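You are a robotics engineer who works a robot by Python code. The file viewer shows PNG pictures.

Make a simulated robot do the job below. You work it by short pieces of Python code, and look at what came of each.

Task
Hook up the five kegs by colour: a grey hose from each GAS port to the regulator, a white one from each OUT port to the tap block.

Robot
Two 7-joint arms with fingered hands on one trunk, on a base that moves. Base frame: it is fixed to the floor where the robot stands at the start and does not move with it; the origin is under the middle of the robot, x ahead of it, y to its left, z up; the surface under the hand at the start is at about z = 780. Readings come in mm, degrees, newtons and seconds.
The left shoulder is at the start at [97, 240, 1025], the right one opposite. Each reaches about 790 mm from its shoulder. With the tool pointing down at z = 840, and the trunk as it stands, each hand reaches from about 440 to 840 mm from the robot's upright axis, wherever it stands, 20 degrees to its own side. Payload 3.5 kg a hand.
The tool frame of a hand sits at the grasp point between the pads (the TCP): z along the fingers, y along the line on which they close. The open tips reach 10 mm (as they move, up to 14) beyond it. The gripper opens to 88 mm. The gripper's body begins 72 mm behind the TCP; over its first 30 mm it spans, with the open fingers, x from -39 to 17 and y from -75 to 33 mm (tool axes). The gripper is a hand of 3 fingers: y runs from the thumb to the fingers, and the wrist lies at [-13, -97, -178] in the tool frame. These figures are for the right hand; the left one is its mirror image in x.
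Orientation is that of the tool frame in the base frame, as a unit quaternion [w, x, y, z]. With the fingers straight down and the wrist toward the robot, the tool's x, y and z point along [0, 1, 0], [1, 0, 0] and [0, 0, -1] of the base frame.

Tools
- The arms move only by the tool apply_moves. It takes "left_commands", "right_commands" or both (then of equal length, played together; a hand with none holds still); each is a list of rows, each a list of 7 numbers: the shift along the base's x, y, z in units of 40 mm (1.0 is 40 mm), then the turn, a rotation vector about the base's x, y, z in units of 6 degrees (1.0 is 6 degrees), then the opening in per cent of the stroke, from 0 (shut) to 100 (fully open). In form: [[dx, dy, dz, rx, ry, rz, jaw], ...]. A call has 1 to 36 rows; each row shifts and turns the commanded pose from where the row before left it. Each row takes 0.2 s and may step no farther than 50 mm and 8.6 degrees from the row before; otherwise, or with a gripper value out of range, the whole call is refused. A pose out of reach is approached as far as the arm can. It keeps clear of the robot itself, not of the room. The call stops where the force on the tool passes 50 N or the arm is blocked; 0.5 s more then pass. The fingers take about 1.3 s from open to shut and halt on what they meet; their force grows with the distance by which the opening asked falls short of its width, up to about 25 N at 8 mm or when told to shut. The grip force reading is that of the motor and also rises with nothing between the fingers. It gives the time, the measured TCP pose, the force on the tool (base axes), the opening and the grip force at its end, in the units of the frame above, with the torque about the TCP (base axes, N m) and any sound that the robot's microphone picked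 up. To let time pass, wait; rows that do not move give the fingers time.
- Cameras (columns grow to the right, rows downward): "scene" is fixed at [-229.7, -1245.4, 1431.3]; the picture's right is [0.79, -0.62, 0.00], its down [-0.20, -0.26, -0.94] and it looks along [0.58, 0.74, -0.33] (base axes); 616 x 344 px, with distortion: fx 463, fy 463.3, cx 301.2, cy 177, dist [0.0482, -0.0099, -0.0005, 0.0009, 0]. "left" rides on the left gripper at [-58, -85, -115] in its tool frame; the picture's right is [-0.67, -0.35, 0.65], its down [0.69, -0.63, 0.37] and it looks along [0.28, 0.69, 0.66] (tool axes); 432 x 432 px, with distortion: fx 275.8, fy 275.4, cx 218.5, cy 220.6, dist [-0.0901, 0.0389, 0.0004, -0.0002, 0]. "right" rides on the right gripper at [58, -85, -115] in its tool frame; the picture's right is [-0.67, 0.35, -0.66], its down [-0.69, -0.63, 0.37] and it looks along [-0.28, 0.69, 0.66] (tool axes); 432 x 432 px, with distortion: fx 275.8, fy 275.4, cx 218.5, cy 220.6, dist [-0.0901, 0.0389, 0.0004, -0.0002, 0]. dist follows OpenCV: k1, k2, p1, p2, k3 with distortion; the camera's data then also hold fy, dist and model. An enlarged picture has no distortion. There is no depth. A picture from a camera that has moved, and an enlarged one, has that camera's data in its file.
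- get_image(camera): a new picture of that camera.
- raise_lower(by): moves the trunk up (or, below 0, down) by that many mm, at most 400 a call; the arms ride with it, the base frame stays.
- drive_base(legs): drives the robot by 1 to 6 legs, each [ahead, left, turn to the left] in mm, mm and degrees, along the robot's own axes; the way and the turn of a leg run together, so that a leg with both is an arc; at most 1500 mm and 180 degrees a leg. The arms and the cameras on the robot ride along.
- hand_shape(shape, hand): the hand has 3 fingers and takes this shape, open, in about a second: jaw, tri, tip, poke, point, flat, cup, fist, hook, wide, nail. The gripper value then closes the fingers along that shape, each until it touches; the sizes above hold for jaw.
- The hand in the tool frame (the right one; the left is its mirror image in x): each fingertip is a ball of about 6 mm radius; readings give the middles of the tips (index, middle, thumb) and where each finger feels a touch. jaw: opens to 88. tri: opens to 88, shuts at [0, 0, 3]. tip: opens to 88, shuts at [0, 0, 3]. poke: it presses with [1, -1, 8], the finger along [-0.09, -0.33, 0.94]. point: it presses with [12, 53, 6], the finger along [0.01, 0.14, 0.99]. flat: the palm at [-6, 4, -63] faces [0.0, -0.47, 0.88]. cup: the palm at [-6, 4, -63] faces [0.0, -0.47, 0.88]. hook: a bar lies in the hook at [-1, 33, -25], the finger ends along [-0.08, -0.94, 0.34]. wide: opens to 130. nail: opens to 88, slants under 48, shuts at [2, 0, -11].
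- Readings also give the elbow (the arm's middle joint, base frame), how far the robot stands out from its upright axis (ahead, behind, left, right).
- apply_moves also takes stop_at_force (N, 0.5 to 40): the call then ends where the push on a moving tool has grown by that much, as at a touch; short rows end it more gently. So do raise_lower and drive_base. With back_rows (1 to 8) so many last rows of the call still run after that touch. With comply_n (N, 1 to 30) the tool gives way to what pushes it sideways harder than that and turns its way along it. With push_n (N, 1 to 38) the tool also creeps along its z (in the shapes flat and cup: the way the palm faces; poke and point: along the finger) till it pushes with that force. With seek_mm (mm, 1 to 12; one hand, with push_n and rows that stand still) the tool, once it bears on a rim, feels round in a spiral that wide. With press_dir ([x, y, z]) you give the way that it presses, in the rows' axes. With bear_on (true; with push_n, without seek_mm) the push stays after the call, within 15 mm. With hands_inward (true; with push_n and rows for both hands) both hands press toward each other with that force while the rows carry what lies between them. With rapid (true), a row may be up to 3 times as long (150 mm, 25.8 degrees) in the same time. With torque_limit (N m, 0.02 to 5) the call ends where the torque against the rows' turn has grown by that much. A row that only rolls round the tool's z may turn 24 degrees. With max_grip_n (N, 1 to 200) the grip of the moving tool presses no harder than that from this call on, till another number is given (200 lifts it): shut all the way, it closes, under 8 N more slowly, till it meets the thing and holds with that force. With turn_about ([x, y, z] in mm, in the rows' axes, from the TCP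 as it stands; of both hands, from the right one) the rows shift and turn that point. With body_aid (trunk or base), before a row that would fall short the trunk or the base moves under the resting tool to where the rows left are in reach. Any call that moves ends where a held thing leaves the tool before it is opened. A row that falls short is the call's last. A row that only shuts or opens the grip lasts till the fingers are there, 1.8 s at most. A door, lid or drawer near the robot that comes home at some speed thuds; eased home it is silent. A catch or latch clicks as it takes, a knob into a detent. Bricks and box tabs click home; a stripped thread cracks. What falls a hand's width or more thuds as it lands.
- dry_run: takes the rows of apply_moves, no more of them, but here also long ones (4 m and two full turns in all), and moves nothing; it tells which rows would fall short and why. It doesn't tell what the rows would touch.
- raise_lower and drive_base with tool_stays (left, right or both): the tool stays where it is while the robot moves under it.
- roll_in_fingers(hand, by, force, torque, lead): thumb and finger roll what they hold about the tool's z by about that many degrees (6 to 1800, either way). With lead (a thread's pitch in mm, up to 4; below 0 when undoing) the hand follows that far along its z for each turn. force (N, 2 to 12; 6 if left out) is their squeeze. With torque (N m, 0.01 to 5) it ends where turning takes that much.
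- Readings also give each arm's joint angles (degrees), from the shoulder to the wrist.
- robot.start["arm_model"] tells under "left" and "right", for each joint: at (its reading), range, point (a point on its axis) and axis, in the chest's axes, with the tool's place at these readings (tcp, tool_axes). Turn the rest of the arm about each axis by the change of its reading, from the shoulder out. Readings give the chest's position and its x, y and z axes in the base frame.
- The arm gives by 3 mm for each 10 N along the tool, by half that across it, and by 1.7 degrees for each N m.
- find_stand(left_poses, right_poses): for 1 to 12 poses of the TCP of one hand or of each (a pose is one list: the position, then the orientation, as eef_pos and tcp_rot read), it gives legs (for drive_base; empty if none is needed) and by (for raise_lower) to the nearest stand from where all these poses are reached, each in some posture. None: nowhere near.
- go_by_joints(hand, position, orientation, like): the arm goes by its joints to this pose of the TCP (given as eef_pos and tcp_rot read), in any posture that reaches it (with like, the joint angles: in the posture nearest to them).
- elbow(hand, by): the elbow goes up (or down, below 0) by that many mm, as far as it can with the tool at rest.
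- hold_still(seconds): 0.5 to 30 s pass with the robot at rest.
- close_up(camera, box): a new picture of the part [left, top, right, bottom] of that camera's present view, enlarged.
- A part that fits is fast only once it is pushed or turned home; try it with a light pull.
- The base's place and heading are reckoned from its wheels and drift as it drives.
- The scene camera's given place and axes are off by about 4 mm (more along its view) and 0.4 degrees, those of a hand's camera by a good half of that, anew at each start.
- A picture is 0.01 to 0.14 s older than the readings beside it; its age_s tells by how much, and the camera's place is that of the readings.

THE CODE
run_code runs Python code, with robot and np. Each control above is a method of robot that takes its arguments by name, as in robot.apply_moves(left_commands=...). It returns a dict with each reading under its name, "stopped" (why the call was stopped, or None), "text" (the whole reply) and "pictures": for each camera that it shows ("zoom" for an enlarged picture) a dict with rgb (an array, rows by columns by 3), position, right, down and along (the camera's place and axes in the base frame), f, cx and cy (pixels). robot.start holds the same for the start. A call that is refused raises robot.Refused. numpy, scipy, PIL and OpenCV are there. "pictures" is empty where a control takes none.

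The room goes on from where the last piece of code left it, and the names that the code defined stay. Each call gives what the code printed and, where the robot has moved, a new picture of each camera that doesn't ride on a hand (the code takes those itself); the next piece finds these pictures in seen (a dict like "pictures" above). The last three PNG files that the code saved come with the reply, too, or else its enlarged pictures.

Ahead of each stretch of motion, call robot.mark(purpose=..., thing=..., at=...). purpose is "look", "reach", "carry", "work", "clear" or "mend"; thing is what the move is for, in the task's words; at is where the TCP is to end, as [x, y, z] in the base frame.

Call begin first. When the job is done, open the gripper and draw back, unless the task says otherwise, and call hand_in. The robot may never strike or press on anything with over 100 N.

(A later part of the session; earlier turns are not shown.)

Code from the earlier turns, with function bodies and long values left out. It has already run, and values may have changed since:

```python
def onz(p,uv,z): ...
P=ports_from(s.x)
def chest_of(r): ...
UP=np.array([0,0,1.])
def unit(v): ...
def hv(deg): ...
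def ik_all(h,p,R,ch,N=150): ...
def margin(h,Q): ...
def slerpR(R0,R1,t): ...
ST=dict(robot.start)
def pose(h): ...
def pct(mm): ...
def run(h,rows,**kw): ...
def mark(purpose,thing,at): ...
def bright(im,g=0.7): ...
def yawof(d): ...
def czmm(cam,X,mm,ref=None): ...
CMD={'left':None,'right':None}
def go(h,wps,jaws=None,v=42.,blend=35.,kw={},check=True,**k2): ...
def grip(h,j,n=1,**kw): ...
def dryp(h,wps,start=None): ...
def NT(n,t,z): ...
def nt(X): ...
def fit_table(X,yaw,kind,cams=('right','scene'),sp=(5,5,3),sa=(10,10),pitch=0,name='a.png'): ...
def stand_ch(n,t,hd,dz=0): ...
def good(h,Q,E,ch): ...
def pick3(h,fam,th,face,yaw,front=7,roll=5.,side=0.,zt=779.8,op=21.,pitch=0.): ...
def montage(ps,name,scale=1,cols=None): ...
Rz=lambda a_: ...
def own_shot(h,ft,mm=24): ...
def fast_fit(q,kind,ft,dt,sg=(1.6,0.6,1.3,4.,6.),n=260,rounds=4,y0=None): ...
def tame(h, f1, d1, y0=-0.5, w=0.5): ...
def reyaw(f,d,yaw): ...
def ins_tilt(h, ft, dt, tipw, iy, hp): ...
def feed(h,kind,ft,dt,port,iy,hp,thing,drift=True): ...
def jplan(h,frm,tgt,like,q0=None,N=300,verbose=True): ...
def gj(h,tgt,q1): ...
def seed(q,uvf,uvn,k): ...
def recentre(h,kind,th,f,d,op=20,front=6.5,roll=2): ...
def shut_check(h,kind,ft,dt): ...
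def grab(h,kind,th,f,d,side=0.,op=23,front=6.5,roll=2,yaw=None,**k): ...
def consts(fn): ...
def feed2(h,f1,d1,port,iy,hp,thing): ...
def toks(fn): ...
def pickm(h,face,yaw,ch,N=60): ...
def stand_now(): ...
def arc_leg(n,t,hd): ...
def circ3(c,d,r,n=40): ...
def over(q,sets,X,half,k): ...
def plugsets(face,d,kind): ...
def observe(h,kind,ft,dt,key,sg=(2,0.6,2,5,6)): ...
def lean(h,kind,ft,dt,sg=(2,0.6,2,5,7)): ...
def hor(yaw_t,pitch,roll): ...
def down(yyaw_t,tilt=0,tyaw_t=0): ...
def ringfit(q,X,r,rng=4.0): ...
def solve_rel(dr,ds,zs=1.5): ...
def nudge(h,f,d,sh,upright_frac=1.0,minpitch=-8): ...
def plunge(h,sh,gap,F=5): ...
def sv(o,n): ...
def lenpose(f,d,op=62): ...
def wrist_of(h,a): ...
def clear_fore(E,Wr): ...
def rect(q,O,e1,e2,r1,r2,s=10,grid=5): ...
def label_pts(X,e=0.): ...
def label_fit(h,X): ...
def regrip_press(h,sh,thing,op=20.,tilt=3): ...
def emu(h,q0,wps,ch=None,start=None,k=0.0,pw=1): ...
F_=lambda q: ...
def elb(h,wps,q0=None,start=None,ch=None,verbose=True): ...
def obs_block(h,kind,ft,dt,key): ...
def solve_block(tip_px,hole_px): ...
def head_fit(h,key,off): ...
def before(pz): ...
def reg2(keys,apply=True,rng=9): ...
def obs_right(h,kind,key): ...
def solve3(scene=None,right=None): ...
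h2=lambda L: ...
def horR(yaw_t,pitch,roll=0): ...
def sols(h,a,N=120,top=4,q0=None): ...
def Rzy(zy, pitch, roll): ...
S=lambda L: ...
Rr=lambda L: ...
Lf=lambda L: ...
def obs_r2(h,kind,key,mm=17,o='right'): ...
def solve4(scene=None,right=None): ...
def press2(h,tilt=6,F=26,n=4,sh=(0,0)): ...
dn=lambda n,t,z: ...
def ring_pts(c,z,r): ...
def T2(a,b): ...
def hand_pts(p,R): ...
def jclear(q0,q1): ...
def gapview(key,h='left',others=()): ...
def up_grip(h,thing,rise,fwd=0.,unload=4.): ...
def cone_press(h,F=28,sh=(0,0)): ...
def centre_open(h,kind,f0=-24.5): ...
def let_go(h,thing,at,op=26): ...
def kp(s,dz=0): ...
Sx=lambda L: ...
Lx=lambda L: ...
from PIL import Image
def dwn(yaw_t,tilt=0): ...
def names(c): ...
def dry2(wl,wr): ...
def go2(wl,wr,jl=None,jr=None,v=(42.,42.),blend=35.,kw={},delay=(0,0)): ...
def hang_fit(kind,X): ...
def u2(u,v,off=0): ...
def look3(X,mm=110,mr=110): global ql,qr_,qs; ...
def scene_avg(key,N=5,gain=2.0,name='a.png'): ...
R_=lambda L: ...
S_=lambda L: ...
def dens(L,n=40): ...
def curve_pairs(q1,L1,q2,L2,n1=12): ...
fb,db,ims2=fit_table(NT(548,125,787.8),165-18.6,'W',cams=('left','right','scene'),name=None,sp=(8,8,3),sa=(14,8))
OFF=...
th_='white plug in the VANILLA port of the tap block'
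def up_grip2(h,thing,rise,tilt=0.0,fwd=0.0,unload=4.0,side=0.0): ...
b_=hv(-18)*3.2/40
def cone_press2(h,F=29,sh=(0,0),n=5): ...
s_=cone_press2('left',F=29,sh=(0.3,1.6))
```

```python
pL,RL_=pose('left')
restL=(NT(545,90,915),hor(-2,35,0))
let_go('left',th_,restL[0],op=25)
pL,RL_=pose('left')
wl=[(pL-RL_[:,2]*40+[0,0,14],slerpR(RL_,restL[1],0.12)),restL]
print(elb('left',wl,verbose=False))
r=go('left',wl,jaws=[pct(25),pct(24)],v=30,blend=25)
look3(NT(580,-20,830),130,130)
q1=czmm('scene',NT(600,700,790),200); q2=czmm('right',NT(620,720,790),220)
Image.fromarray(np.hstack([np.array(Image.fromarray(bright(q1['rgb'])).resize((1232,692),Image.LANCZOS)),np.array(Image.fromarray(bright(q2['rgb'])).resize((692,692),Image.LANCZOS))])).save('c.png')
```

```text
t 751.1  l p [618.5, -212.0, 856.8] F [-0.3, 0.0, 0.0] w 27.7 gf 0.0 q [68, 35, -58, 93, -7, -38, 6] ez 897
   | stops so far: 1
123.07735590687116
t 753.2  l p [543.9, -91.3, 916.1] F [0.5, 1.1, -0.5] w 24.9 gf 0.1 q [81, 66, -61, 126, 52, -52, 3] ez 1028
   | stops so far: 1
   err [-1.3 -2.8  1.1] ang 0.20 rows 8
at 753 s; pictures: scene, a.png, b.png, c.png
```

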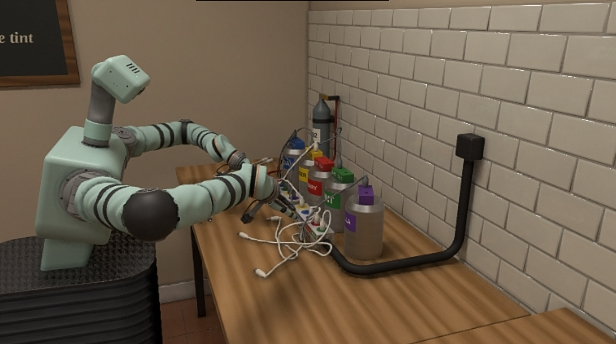

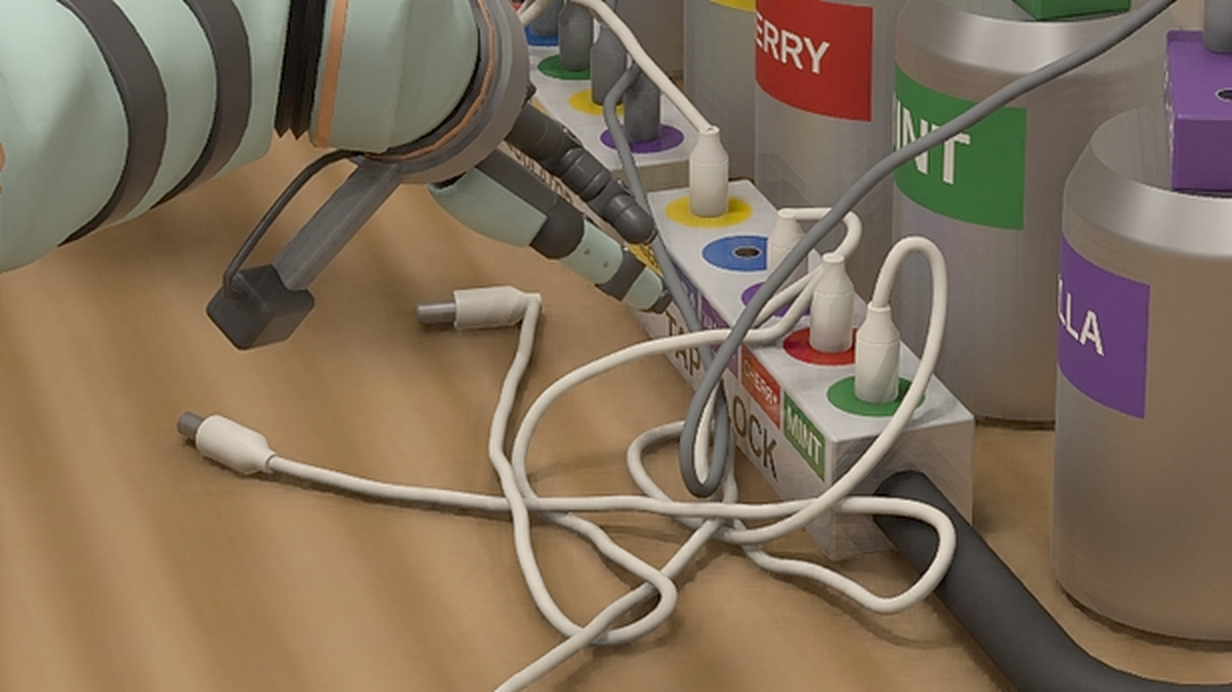

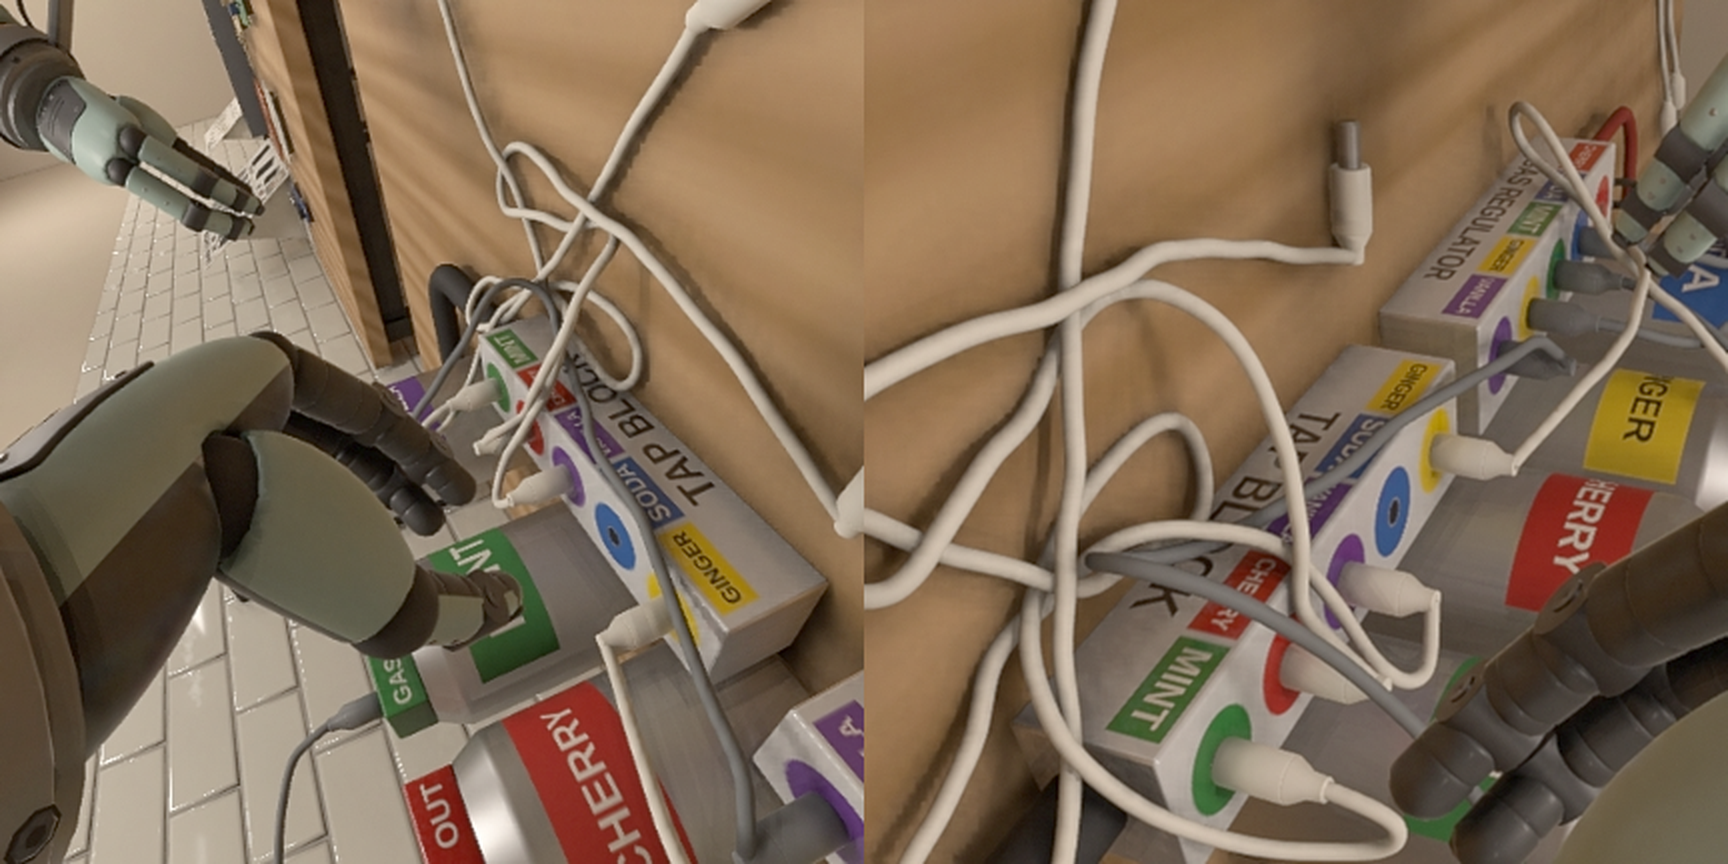

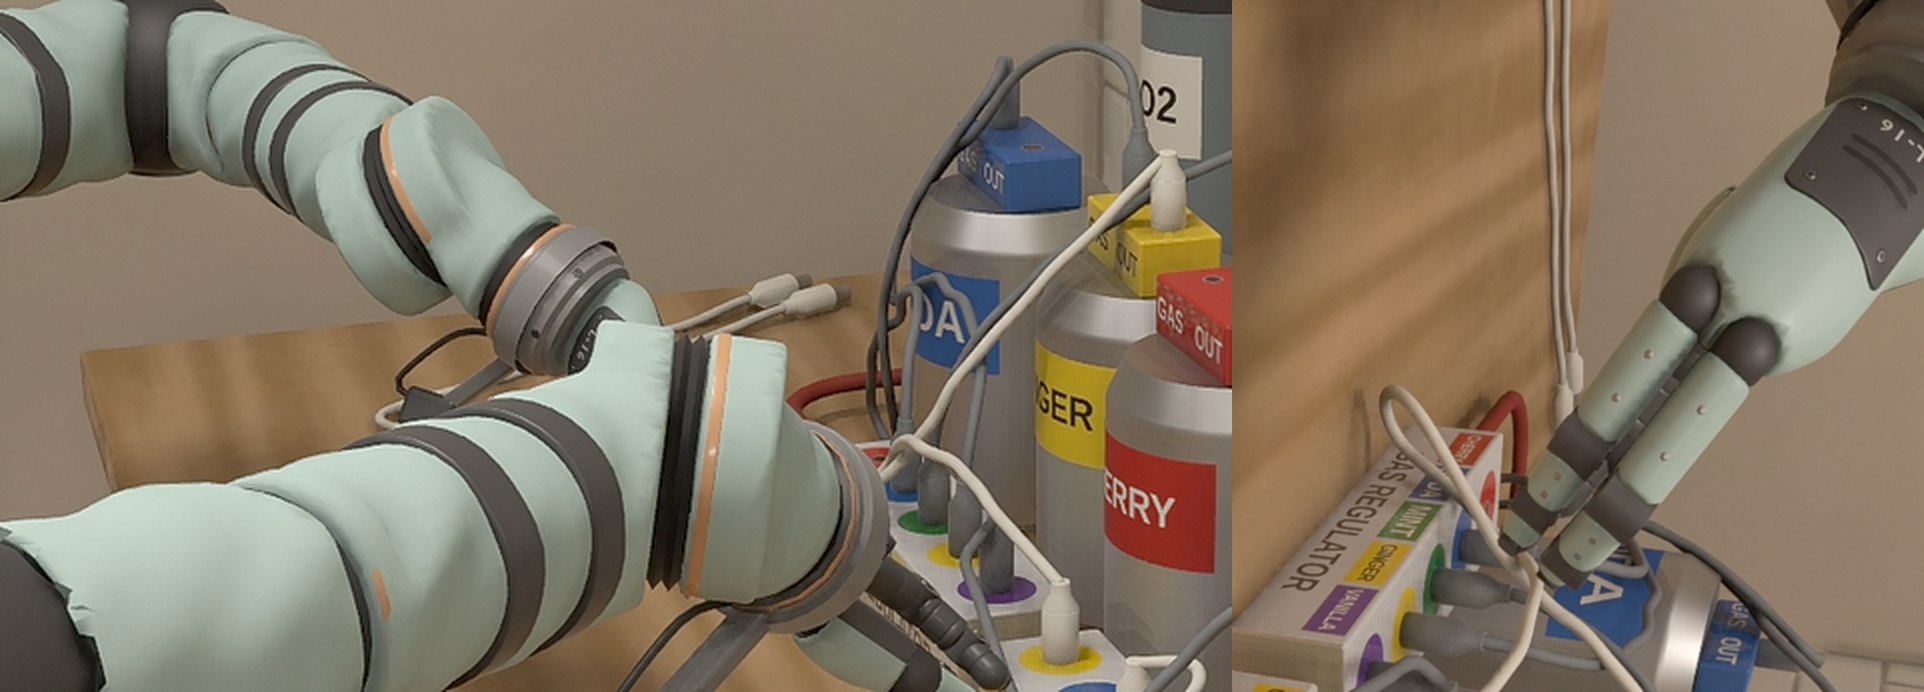

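```python
W1a=[onz(q1,u2(*uv),787.8) for uv in((850,292),(833,295),(783,309))]
W1b=[onz(q1,u2(*uv),787.8) for uv in((811,281),(793,286),(750,298))]
for w in(W1a,W1b): print([nt(x).round() for x in w],'yaw %.0f'%(yawof(w[0]-w[2])+18.6))
print('hairpin',nt(onz(q1,u2(378,415),782.5)).round())
print(toks(stand_ch)); print(toks(sols)); print(toks(arc_leg)); print(stand_now())
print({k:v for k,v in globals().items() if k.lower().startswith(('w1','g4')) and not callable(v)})
```

```text
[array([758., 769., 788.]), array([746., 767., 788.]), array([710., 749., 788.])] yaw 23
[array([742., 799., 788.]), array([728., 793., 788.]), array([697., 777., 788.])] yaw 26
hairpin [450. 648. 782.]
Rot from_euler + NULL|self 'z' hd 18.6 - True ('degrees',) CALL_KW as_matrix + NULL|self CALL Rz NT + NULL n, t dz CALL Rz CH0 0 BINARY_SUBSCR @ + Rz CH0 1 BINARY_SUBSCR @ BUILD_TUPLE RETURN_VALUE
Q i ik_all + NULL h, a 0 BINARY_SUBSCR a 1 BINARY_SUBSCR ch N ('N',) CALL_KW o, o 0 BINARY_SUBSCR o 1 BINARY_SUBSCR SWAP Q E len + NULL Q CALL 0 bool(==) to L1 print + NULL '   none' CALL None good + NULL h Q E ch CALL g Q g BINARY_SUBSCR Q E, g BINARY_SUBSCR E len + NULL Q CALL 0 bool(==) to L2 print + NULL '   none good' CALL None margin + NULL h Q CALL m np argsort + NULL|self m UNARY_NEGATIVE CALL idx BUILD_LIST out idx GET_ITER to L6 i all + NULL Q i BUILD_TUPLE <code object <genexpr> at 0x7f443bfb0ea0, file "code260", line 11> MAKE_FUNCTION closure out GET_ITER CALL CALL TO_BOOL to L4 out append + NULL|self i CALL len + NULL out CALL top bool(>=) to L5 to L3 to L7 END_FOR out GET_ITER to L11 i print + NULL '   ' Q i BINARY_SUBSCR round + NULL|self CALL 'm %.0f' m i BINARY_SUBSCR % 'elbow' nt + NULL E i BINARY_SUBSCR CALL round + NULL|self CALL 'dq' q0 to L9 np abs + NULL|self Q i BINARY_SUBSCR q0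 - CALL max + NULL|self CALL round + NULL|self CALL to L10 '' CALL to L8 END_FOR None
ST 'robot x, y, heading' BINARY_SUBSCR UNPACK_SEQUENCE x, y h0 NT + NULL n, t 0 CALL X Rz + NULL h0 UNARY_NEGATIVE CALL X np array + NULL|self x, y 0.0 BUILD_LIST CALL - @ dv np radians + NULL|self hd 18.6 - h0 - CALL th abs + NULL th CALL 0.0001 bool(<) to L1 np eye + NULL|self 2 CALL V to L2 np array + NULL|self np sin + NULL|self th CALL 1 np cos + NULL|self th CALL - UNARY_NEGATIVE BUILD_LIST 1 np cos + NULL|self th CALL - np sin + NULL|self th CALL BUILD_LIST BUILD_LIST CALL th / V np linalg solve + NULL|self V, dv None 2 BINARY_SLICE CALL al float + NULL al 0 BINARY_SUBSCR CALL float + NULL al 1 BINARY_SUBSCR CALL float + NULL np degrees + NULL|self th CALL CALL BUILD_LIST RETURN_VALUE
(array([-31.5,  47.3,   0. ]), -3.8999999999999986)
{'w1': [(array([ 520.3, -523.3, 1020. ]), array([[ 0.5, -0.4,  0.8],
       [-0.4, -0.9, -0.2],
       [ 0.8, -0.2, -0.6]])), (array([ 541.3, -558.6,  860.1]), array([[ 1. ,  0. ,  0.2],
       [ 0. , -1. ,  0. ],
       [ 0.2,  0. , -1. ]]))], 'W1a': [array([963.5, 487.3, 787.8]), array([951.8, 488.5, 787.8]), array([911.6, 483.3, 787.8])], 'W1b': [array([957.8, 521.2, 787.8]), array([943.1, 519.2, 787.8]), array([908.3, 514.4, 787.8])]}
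at 753 s; pictures: none, as the robot has not moved
```

```python
ftn=np.array([-11.5,-0.5,3.]); dtn=unit(np.array([-1,0,0.05]))
def pk(n,t,yw): return pick3('left','B',3,NT(n,t,787.8),yw-18.6,front=7,roll=2,op=23)[0]
def ins(key,iy_t,hp): return ins_tilt('left',ftn,dtn,P[key]+[0,0,0],iy_t-18.6,hp)[0]
def best(h,a,chh,N=100,sign=None):
    o=ik_all(h,a[0],a[1],chh,N=N); Q,E=o[0],o[1]
    if len(Q)==0: return 'none'
    g=good(h,Q,E,chh); Q,E=Q[g],E[g]
    if len(Q)==0: return 'nogood'
    m=margin(h,Q); s=''
    cl=np.array([clear_fore(e,wrist_of(h,a)) for e in E])
    for sg in(-1,1):
        k=(np.sign(Q[:,5])==sg)&(cl>=85)
        if k.any(): i=np.flatnonzero(k)[m[k].argmax()]; s+=' %s m%.0f c%.0f |'%(Q[i].round().astype(int).tolist(),m[i],cl[i])
        else: s+=' - |'
    return s
poses={'W1a':pk(746,767,23),'Tsoda':ins('Tsoda',0,7.5),'Tsoda-15':ins('Tsoda',-15,7.5),'W3a':pk(554,116,167),'Ocherry':ins('Ocherry',-10,0),'G4a':pk(360,190,-87),'G4b':pk(333,190,-87),'Rcherry':ins('Rcherry',-10,7.5),'Gcherry':ins('Gcherry',-10,0),'Osoda':ins('Osoda',0,0)}
for st in((10,380,-28),(10,420,-20),(10,400,-10)):
    chh=stand_ch(*st); print(st)
    for k_,a_ in poses.items(): print('  ',k_,best('left',a_,chh))
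```

```text
(10, 380, -28)
   W1a  [82, 32, 91, 53, -67, -100, 108] m51 c170 | [89, 33, 103, 53, 41, 91, -128] m44 c185 |
   Tsoda  [96, 28, -90, 79, 13, -73, 44] m51 c114 | [71, 19, -51, 78, 139, 63, 154] m18 c94 |
   Tsoda-15  [91, 36, -85, 84, -4, -52, 37] m59 c114 | [103, 35, -103, 84, 149, 56, -155] m15 c114 |
   W3a  [77, 33, -45, 72, 108, -80, -10] m56 c149 | [105, 43, -97, 72, -59, 45, 124] m48 c185 |
   Ocherry  [76, 37, -38, 84, 19, -44, -25] m60 c156 | [134, 40, -135, 84, 157, 48, -126] m7 c244 |
   G4a  [105, 25, -90, 125, 118, -144, -149] m19 c189 | [138, 17, -115, 125, -129, 90, -40] m19 c189 |
   G4b  [117, 20, -97, 126, 115, -127, -151] m18 c196 | [139, 13, -112, 125, -128, 92, -37] m19 c196 |
   Rcherry  [19, 61, -14, 125, 6, -31, -17] m19 c92 | [99, 87, -120, 127, 116, 62, -143] m17 c114 |
   Gcherry  [64, 29, -16, 92, 28, -50, -50] m52 c94 | [132, 51, -131, 93, 152, 49, -132] m12 c244 |
   Osoda  [36, 75, -10, 117, 27, -41, -17] m27 c177 | [124, 97, -122, 119, 145, 44, -149] m19 c244 |
(10, 420, -20)
   W1a  [85, 22, 80, 46, -59, -110, 121] m44 c171 | [94, 22, 100, 46, 35, 98, -122] m44 c185 |
   Tsoda  [100, 5, -90, 49, 8, -56, 38] m28 c114 | [78, -6, -38, 49, 131, 44, 156] m16 c109 |
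   Tsoda-15  [98, 14, -90, 59, -7, -40, 39] m37 c114 | [99, 14, -92, 59, 153, 40, -159] m11 c114 |
   W3a  [96, 15, -65, 41, 125, -70, -28] m38 c185 | [104, 17, -90, 41, -62, 60, 111] m39 c185 |
   Ocherry  [111, 28, -91, 62, 6, -33, 29] m51 c244 | [135, 14, -147, 61, 164, 37, -103] m0 c244 |
   G4a  [101, 12, -83, 108, 112, -148, -162] m10 c189 | [134, 8, -107, 108, -131, 95, -55] m31 c189 |
   G4b  [103, 8, -84, 109, 117, -149, -156] m15 c194 | [135, 6, -105, 109, -131, 98, -54] m29 c196 |
   Rcherry  [44, 55, -38, 117, 2, -37, -9] m27 c94 | [107, 66, -121, 118, 126, 65, -144] m26 c114 |
   Gcherry  [104, 38, -82, 74, 7, -36, 21] m61 c244 | [132, 30, -131, 74, 158, 41, -122] m6 c244 |
   Osoda  [53, 44, -13, 109, 34, -53, -42] m35 c92 | [131, 71, -129, 110, 146, 51, -141] m18 c244 |
(10, 400, -10)
   W1a none
   Tsoda  [102, -12, -90, 28, 2, -41, 36] m11 c114 | [102, -12, -88, 28, 159, 41, -167] m5 c114 |
   Tsoda-15  [100, -1, -89, 42, -16, -28, 41] m22 c114 | [99, -1, -85, 42, 149, 27, -157] m15 c114 |
   W3a none
   Ocherry  [112, 12, -89, 44, 1, -21, 27] m35 c244 | [125, 8, -123, 44, 162, 24, -119] m2 c244 |
   G4a  [92, 2, -76, 104, 109, -160, -167] m4 c167 | [132, 3, -102, 104, -136, 97, -63] m26 c189 |
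   G4b  [102, 1, -82, 105, 110, -148, -165] m7 c192 | [130, 1, -99, 105, -140, 104, -64] m24 c196 |
   Rcherry  [59, 50, -52, 110, -1, -33, -4] m34 c114 | [107, 55, -115, 110, 127, 56, -141] m31 c114 |
   Gcherry  [112, 23, -90, 61, 0, -27, 30] m46 c244 | [129, 17, -126, 60, 155, 32, -116] m9 c244 |
   Osoda  [63, 35, -21, 100, 35, -48, -49] m44 c98 | [129, 58, -124, 101, 145, 46, -134] m19 c244 |
at 753 s; pictures: none, as the robot has not moved
```

```python
for st in((10,380,-28),(15,450,-35),(15,480,-45)):
    ch=stand_ch(*st); print(st)
    for nm,a_ in(('W1a',poses['W1a']),('W1b',pk(728,793,26))):
        o=ik_all('left',a_[0],a_[1],ch,N=300); Q,E=o[0],o[1]
        if len(Q)==0: print('none'); continue
        g=good('left',Q,E,ch); m=margin('left',Q)
        for sg in(-1,1):
            for lo,hi in((-150,-60),(-60,-20),(-20,20),(20,60),(60,150)):
                k=(np.sign(Q[:,5])==sg)&(Q[:,2]>=lo)&(Q[:,2]<hi)
                if k.any(): i=np.flatnonzero(k)[m[k].argmax()]; print('  ',nm,Q[i].round().astype(int).tolist(),'m%.0f'%m[i],'good',g[i],nt(E[i]).round())
print(toks(good))
```

```text
(10, 380, -28)
   W1a [103, 79, -133, 52, 132, -96, 159] m13 good True [ 495.  656. 1087.]
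   W1a [51, 54, 19, 52, 54, -154, 164] m8 good True [473. 646. 907.]
   W1a [65, 37, 60, 53, -18, -126, 125] m38 good True [493. 558. 902.]
   W1a [82, 32, 91, 53, -67, -100, 108] m51 good True [512. 506. 950.]
   W1a [90, 83, -106, 53, -126, 107, -83] m38 good True [ 486.  679. 1065.]
   W1a [51, 72, -20, 52, 160, 143, -117] m4 good True [470. 694. 965.]
   W1a [50, 68, -12, 52, 148, 148, -124] m16 good True [469. 688. 952.]
   W1a [65, 37, 60, 53, 72, 126, -145] m27 good True [493. 558. 902.]
   W1a [89, 33, 103, 53, 41, 91, -128] m44 good True [518. 497. 977.]
   W1b [104, 83, -135, 55, 132, -95, 160] m12 good True [ 485.  673. 1092.]
   W1b [46, 56, 20, 54, 63, -159, 171] m1 good True [462. 669. 906.]
   W1b [62, 39, 59, 55, -13, -130, 127] m34 good True [487. 576. 893.]
   W1b [81, 34, 92, 56, -68, -100, 106] m54 good True [512. 515. 947.]
   W1b [90, 87, -107, 55, -124, 106, -81] m40 good True [ 476.  695. 1071.]
   W1b [61, 85, -58, 55, -155, 124, -93] m9 good True [ 463.  716. 1025.]
   W1b [44, 71, -9, 54, 149, 149, -124] m15 good True [456. 708. 953.]
   W1b [62, 39, 59, 55, 73, 130, -147] m25 good True [487. 576. 893.]
   W1b [87, 34, 104, 55, 42, 91, -129] m43 good True [518. 506. 974.]
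(15, 450, -35)
   W1a [113, 86, -144, 66, 133, -95, 169] m3 good True [ 512.  694. 1115.]
   W1a [39, 81, -21, 65, 115, -150, -165] m7 good True [484. 755. 984.]
   W1a [37, 79, -16, 65, 114, -154, -162] m10 good True [483. 753. 974.]
   W1a [58, 34, 59, 66, -5, -141, 133] m23 good False [497. 580. 866.]
   W1a [74, 28, 82, 67, -51, -112, 110] m51 good True [513. 516. 907.]
   W1a [91, 92, -107, 67, -126, 109, -74] m38 good True [ 502.  726. 1084.]
   W1a [59, 91, -60, 67, -150, 126, -84] m14 good True [ 493.  749. 1042.]
   W1a [37, 77, -12, 65, 155, 159, -119] m5 good True [483. 752. 966.]
   W1a [58, 34, 59, 66, 65, 141, -157] m15 good False [497. 580. 866.]
   W1a [89, 29, 105, 67, 41, 89, -130] m42 good True [527. 484. 973.]
   W1b [115, 91, -145, 69, 131, -95, 171] m1 good True [ 501.  714. 1118.]
   W1b [32, 86, -20, 68, 117, -144, -166] m6 good True [ 471.  775. 1000.]
   W1b [30, 81, -11, 68, 117, -153, -161] m11 good True [469. 774. 981.]
   W1b [55, 35, 60, 69, -1, -145, 135] m19 good False [491. 596. 858.]
   W1b [73, 29, 85, 70, -52, -111, 107] m52 good True [513. 523. 906.]
   W1b [90, 96, -108, 70, -125, 108, -72] m39 good True [ 490.  743. 1090.]
   W1b [52, 95, -57, 69, -145, 124, -81] m19 good True [ 480.  765. 1051.]
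   W1b [-61, 142, 8, 59, -73, 84, -72] m5 good True [ 501.  662. 1118.]
   W1b [55, 35, 60, 69, 64, 145, -160] m12 good False [491. 596. 858.]
   W1b [89, 31, 107, 70, 41, 87, -131] m40 good True [530. 493. 975.]
(15, 480, -45)
   W1a [-54, 133, 0, 65, 151, -82, 158] m12 good True [ 521.  650. 1131.]
   W1a [-59, 124, 21, 65, 139, -92, 167] m5 good True [ 514.  689. 1118.]
   W1a [71, 34, 92, 73, -55, -108, 103] m55 good True [527. 494. 905.]
   W1a [80, 105, -102, 73, -122, 105, -70] m42 good True [ 510.  727. 1099.]
   W1a [42, 104, -59, 73, -128, 111, -73] m36 good True [ 505.  738. 1083.]
   W1a [13, 98, -20, 71, -144, 123, -80] m20 good True [ 498.  755. 1053.]
   W1a [-59, 124, 21, 65, -96, 92, -68] m7 good True [ 514.  689. 1118.]
   W1a [86, 37, 109, 73, 44, 86, -134] m38 good True [542. 466. 969.]
   W1b [-1, 83, 15, 73, 119, -151, -159] m13 good True [473. 784. 989.]
   W1b [-55, 117, 21, 68, 134, -96, 172] m0 good True [ 501.  720. 1117.]
   W1b [69, 35, 93, 76, -54, -109, 102] m54 good True [528. 506. 900.]
   W1b [38, 108, -61, 75, -120, 106, -69] m39 good True [ 496.  746. 1100.]
   W1b [12, 107, -33, 74, -123, 109, -70] m40 good True [ 493.  752. 1092.]
   W1b [1, 104, -18, 73, -128, 113, -72] m36 good True [ 490.  758. 1082.]
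   W1b [-55, 117, 21, 68, -104, 96, -67] m11 good True [ 501.  720. 1117.]
   W1b [85, 39, 110, 75, 44, 85, -134] m37 good True [546. 477. 969.]
E, ch 0 BINARY_SUBSCR - ch 1 BINARY_SUBSCR @ El, El None None BUILD_SLICE 1 BUILD_TUPLE BINARY_SUBSCR h 'left' bool(==) to L1 1 to L2 -1 * side E None None BUILD_SLICE 2 BUILD_TUPLE BINARY_SUBSCR 870 > E tn @ 200 < | side 210 > El None None BUILD_SLICE 0 BUILD_TUPLE BINARY_SUBSCR 220 > | & E tt @ 870 < & RETURN_VALUE
at 753 s; pictures: none, as the robot has not moved
```

```python
ch=chest_of(ST)
aL=pk(553.8,116.5,167); hov=(aL[0]+[0,0,45],aL[1])
hovK,tau=ins_tilt('left',ftn,dtn,P['Ocherry']+OFF+[0,0,9],-18,0)
car=[(aL[0]+dn(0,0,35),slerpR(aL[1],hovK[1],0.08)),(NT(600,110,910),slerpR(aL[1],hovK[1],0.55)),(NT(680,108,1015),hovK[1]),hovK]
print(elb('left',[hov,aL]+car)); dryp('left',[hov,aL]+car)
robot.mark(purpose='reach',thing='free plug of the white cherry hose',at=[float(x) for x in aL[0]])
r=go('left',[hov],jaws=[pct(23)],v=34)
f_,d_,ims=fit_table(fb,yawof(db),'W',cams=('left','scene'),name='a.png')
qs=czmm('scene',P['Ocherry']+[0,0,10],60); Image.fromarray(bright(qs['rgb'])).resize((1232,692),Image.LANCZOS).save('b.png')
```

```text
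end [ 75.  45. -40.  84.  40. -26. -48.] elbow [364. 387. 961.] min clear 150 min ez 930 err 0.2 margin 20
  end [ 78.  48. -45.  84.  35. -23. -40.] elbow [366. 393. 976.] min clear 173 min ez 953 err 0.2 margin 18
  end [ 77.  48. -45.  84.  36. -24. -40.] elbow [365. 393. 976.] min clear 173 min ez 953 err 0.2 margin 18
  end [ 80.  50. -51.  84.  30. -22. -31.] elbow [367. 398. 991.] min clear 185 min ez 974 err 0.2 margin 15
150.09215677256657
v 42 22 every row is in reach
left fingertips at the last pose, as now bent (base frame): [[734.0, -163.0, 1003.0], [734.0, -164.0, 1017.0], [744.0, -128.0, 1008.0]]
t 756.0  l p [573.1, -76.5, 836.6] F [0.1, 0.2, 1.4] w 23.7 gf 0.0 q [91, 50, -70, 70, 149, -84, -42] ez 1035
   | stops so far: 1
   err [ 1.  -3.4  0.7] ang 0.23 rows 12
plug [561.7 -65.3 788. ] nt [553.1 117.3 788. ] yaw 153.9 pitch -0.1 sc 0.51
at 756 s; pictures: scene, a.png, b.png
```

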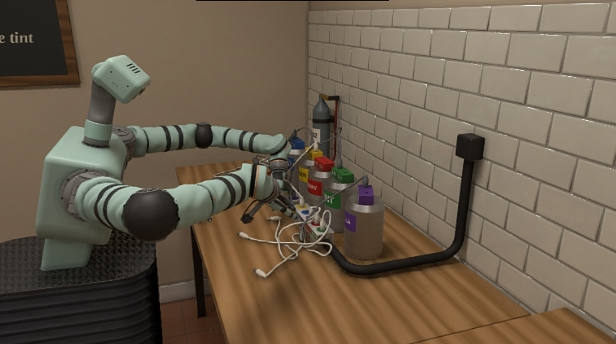

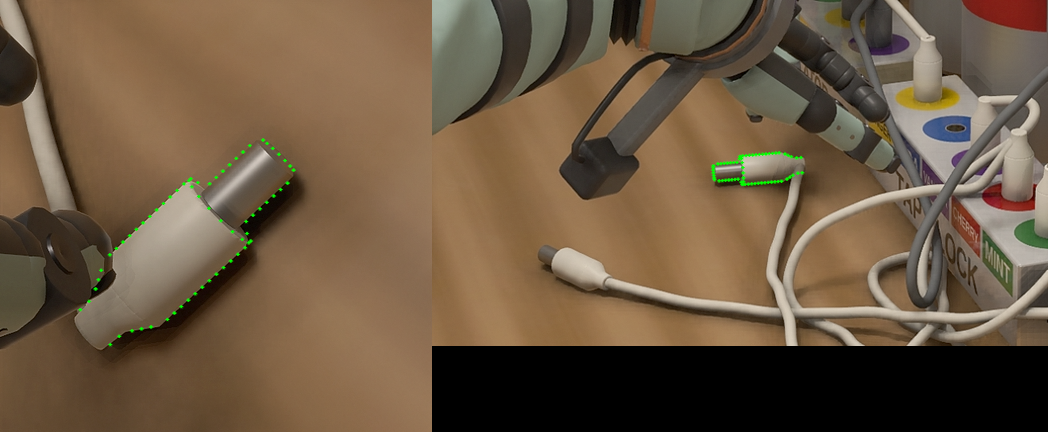

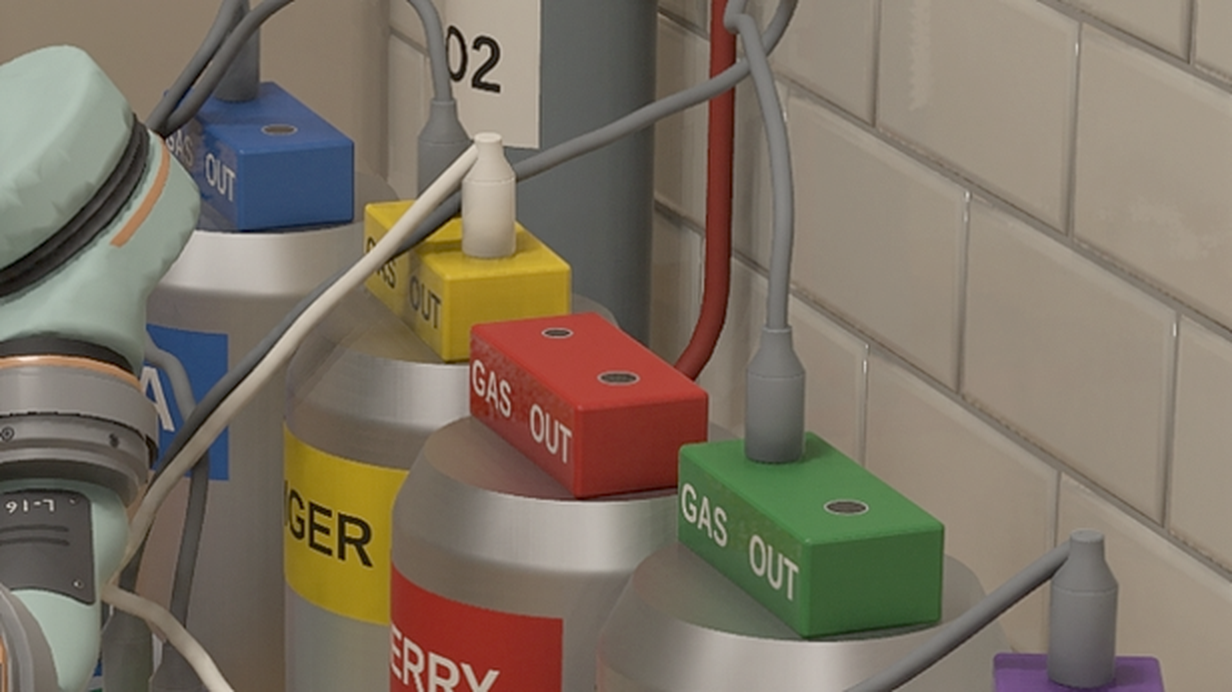

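```python
o=grab('left','W',3,f_,d_,op=22,front=7.5,roll=2)
print(o)
```

```text
t 757.3  l p [572.2, -68.9, 792.0] F [-0.5, 0.2, 0.7] w 22.7 gf 0.1 q [87, 51, -72, 73, 143, -74, -43] ez 1013
   | stops so far: 1
   err [-0.5  2.5 -0.3] ang 0.31 rows 4
t 758.0  l p [572.3, -68.6, 790.0] F [0.1, 0.7, 4.3] w 22.8 gf 0.0 q [87, 51, -72, 72, 143, -74, -43] ez 1011
   | left_touch: [-, -, [-2.1, -20.9, 9.7]]
   | stops so far: 1
   above nominal -0.8 xy [-0.4  2.8]
t 759.0  l p [572.8, -68.7, 790.4] F [-0.1, 0.9, 3.5] w 7.3 gf 6.7 q [87, 51, -72, 72, 143, -74, -43] ez 1012
   | left_touch: [[-4.5, 5.9, 4.1], [9.5, 6.9, 2.5], [-0.9, -11.3, 4.9]]
   | stops so far: 1
inhand [-9.7  1.6  5.1] yaw 0.1 pitch 3.9 z0 4.4 y0 1.6 sc 0.213 [0.61]
GRIP DOUBTFUL
(array([-10.2,   0.6,   3.7]), array([-1. ,  0. ,  0.1]), np.False_)
at 759 s; pictures: scene, a.png
```

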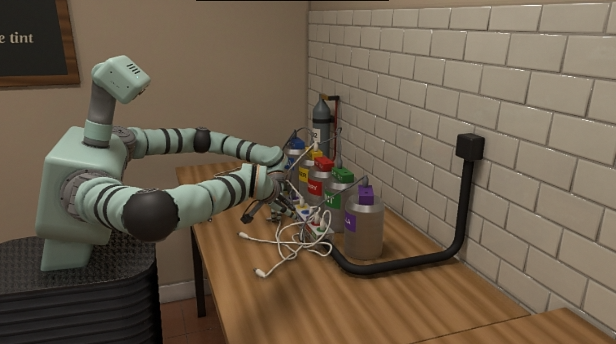

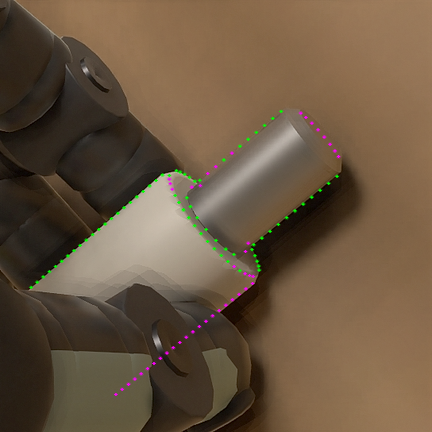

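```python
FT=np.array([-10.9,-0.6,2.6]); DT=unit(o[1])
r=grip('left',0,max_grip_n=14); CMD['left']=None
hovK,tau=ins_tilt('left',FT,DT,P['Ocherry']+OFF+[0,0,9],-18,0)
pL,RL_=pose('left')
robot.mark(purpose='carry',thing='white plug to the OUT port of the CHERRY keg',at=[float(x) for x in hovK[0]])
car=[(pL+dn(0,-3,35),slerpR(RL_,hovK[1],0.08)),(NT(595,100,910),slerpR(RL_,hovK[1],0.55)),(NT(650,100,990),hovK[1])]
r=go('left',car,v=24,blend=25)
look3(NT(600,10,880),150,150)
```

```text
t 759.5  l p [572.6, -68.7, 790.5] F [-0.3, 0.7, 1.9] w 4.9 gf 13.8 q [87, 51, -72, 72, 143, -74, -43] ez 1012
   | left_touch: [[-3.8, 5.3, 3.9], [9.1, 6.2, 3.7], [-0.5, -8.9, 4.0]]
   | stops so far: 1
t 764.4  l p [648.8, -113.1, 988.8] F [-0.2, -0.3, -0.9] w 4.1 gf 14.3 q [73, 58, -50, 110, 18, -38, -8] ez 980
   | left_touch: [[-4.1, 6.7, 3.9], [8.5, 5.7, 3.7], [-0.1, -8.7, 3.3]]
   | stops so far: 1
   err [ 0.9 -0.6 -1.2] ang 0.22 rows 23
at 766 s; pictures: scene, a.png, b.png
```

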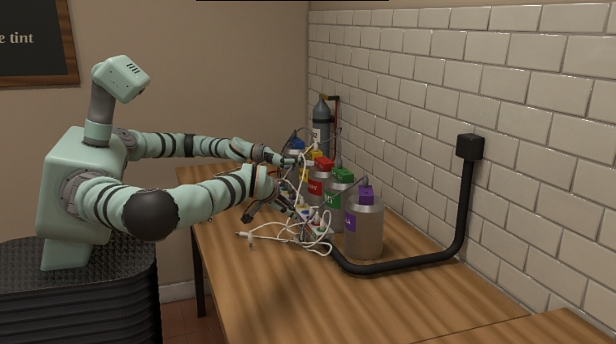

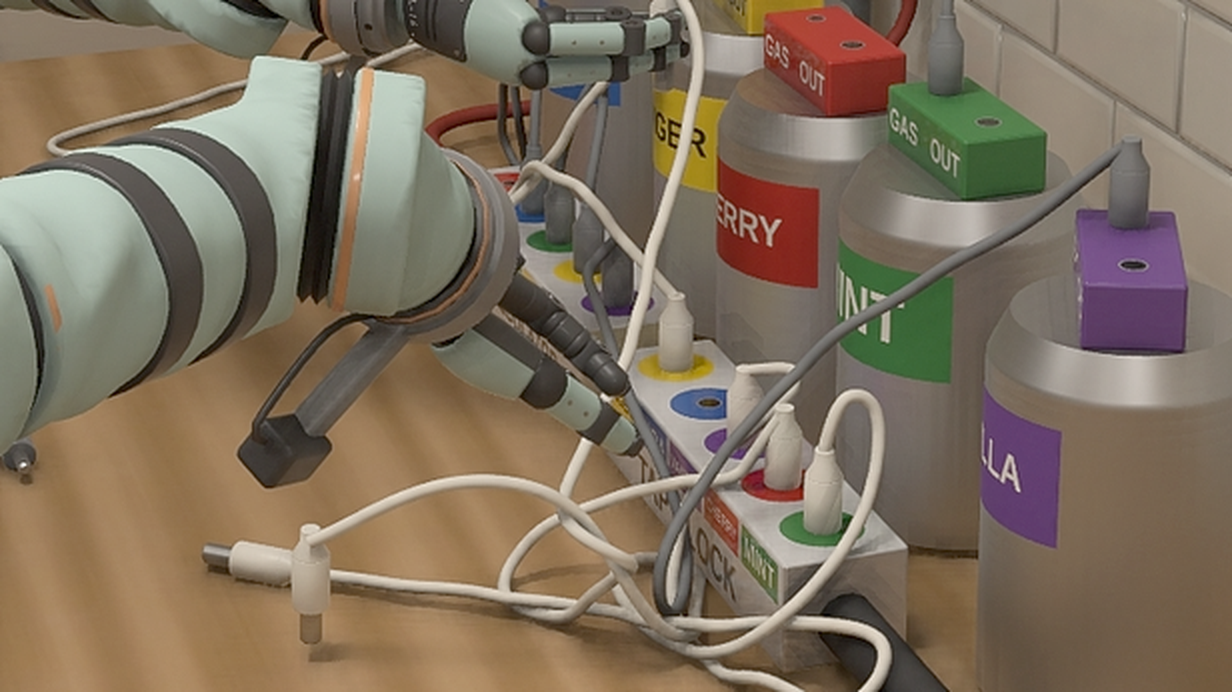

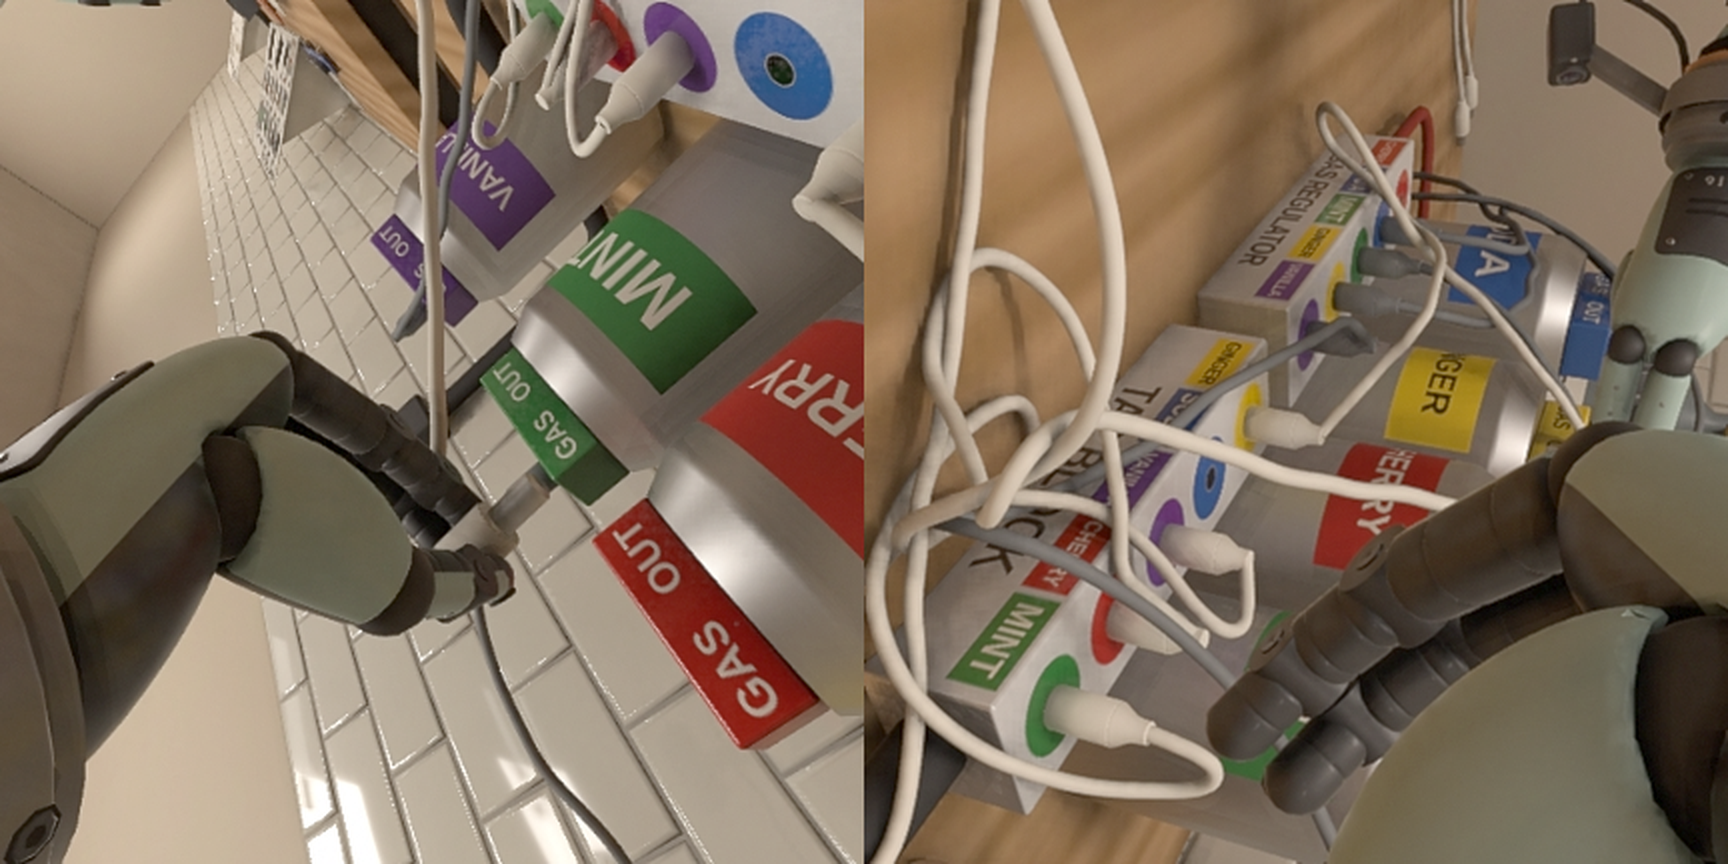

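```python
q_=own_shot('left',FT); o=fast_fit(q_,'W',FT,DT,sg=(1.5,0.6,1.3,4.0,4.0)); FT=tame('left',o[0],o[1],y0=-1.0); DT=o[1]; print(FT.round(1),DT.round(3))
hovK,tau=ins_tilt('left',FT,DT,P['Ocherry']+OFF+[0,0,9],-18,0); print(tau, np.degrees(np.arcsin(-hovK[1][2,2])))
r=go('left',[(hovK[0]+dn(-40,0,10),hovK[1]),hovK],v=14,blend=20,kw=dict(stop_at_force=3))
f2,d1=obs_block('left','W',FT,DT,'Ocherry')
look_=czmm('scene',NT(620,0,890),150); Image.fromarray(bright(look_['rgb'])).resize((1232,692),Image.LANCZOS).save('c.png')
```

```text
inhand [-7.8  3.   5.7] yaw 3.0 pitch 1.8 z0 5.5 y0 2.6 sc 0.170 [0.54]
[-8.8  1.2  3.3] [-1.   0.1  0. ]
0.0 1.780693462943876
t 770.8  l p [737.4, -142.6, 1005.3] F [-1.1, 0.2, -0.7] w 4.1 gf 14.2 q [85, 53, -59, 86, 21, -21, -19] ez 1014
   | left_touch: [[-3.7, 5.6, 4.4], [9.5, 6.0, 4.3], [-0.3, -9.1, 2.7]]
   | stops so far: 1
   err [ 0.7 -1.  -1.3] ang 0.29 rows 9
inhand [-7.6  2.   4.5] yaw 2.4 pitch -1.0 z0 4.6 y0 1.7 sc 0.210 [0.6]
dir [-0.044, 0.025, -0.999]
head: left -0.2 (0.18) right -0.8 (0.33) -> -0.6 dz 2.4
tip-port model [-0.1 -0.3  8.4] pitch 1.8
scene: tip px [367. 355.] hole px [362. 481.]
at 773 s; pictures: scene, a.png, c.png
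```

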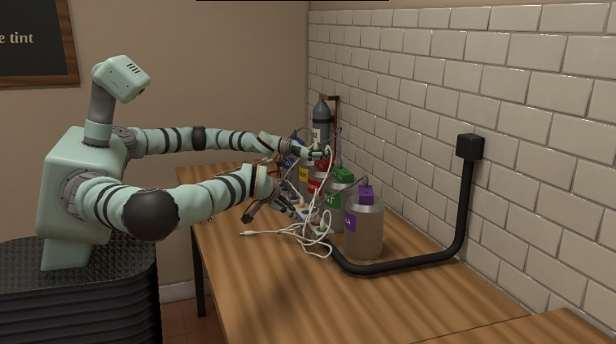

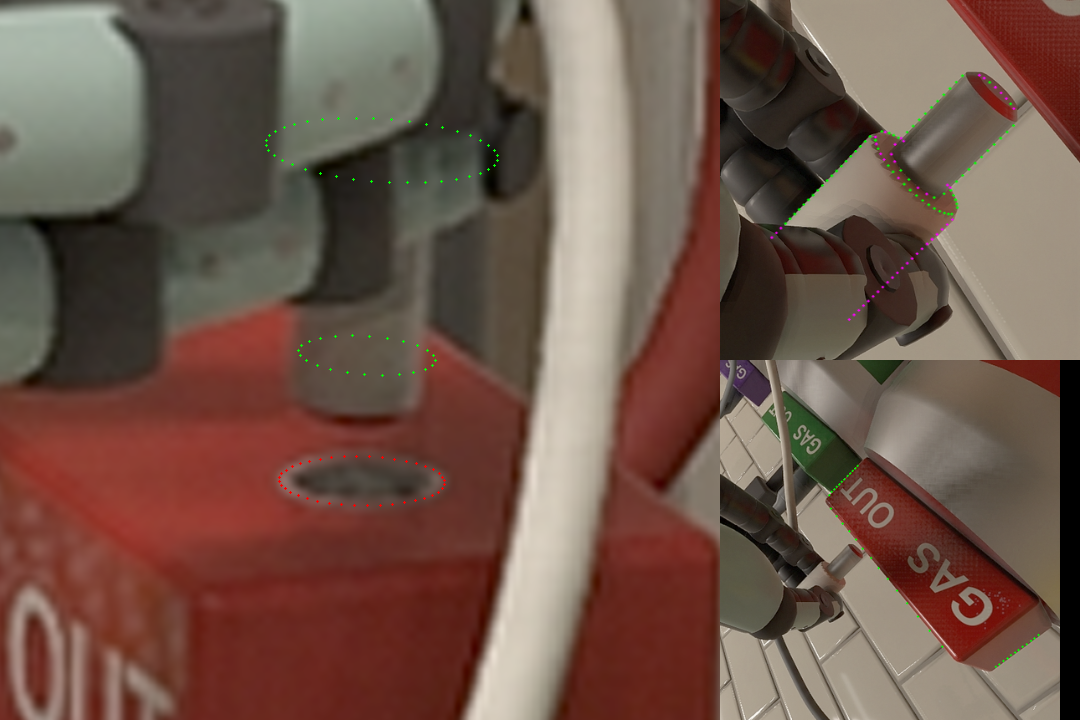

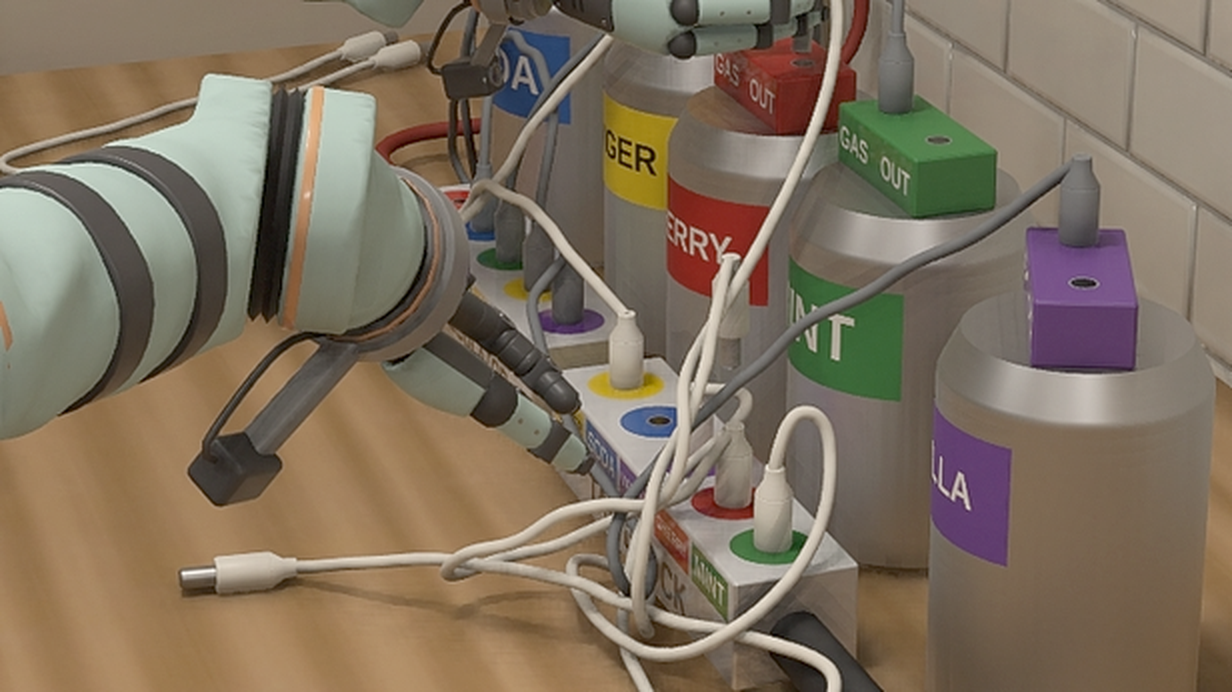

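```python
x,e=solve3(scene=((358,397),(361,482)))
if np.hypot(*e[:2])<2:
    robot.mark(purpose='work',thing='white plug into the OUT port of the CHERRY keg',at=[float(v) for v in pose('left')[0]-[0,0,18]])
    d_=plunge('left',-e[:2],e[2],F=4); OFF=OFF-x
    print(ST['left_ft_torque'])
    gapview('Ocherry')
```

```text
resid [ 0.1  0.8 -2.8] fit err [-0.1 -0.4  0.  -0.4] tip-hole [0.  0.5 5.6]
t 774.6 stopped in row 6 (left hand): the force on the tool changed by as much as was asked; the commanded pose now lies on the row's line, as far along as the tool got l p [738.2, -143.5, 993.5] F [-1.1, -0.8, -2.2] w 4.0 gf 13.7 q [83, 52, -58, 85, 20, -21, -19] ez 1005
   | left_touch: [[-4.1, 5.9, 3.2], [8.4, 5.9, 4.0], [0.0, -8.5, 3.0]]
   | stops so far: 1
depth 6.2
[0.05, 0.03, -0.01]
at 776 s; pictures: scene, a.png
```

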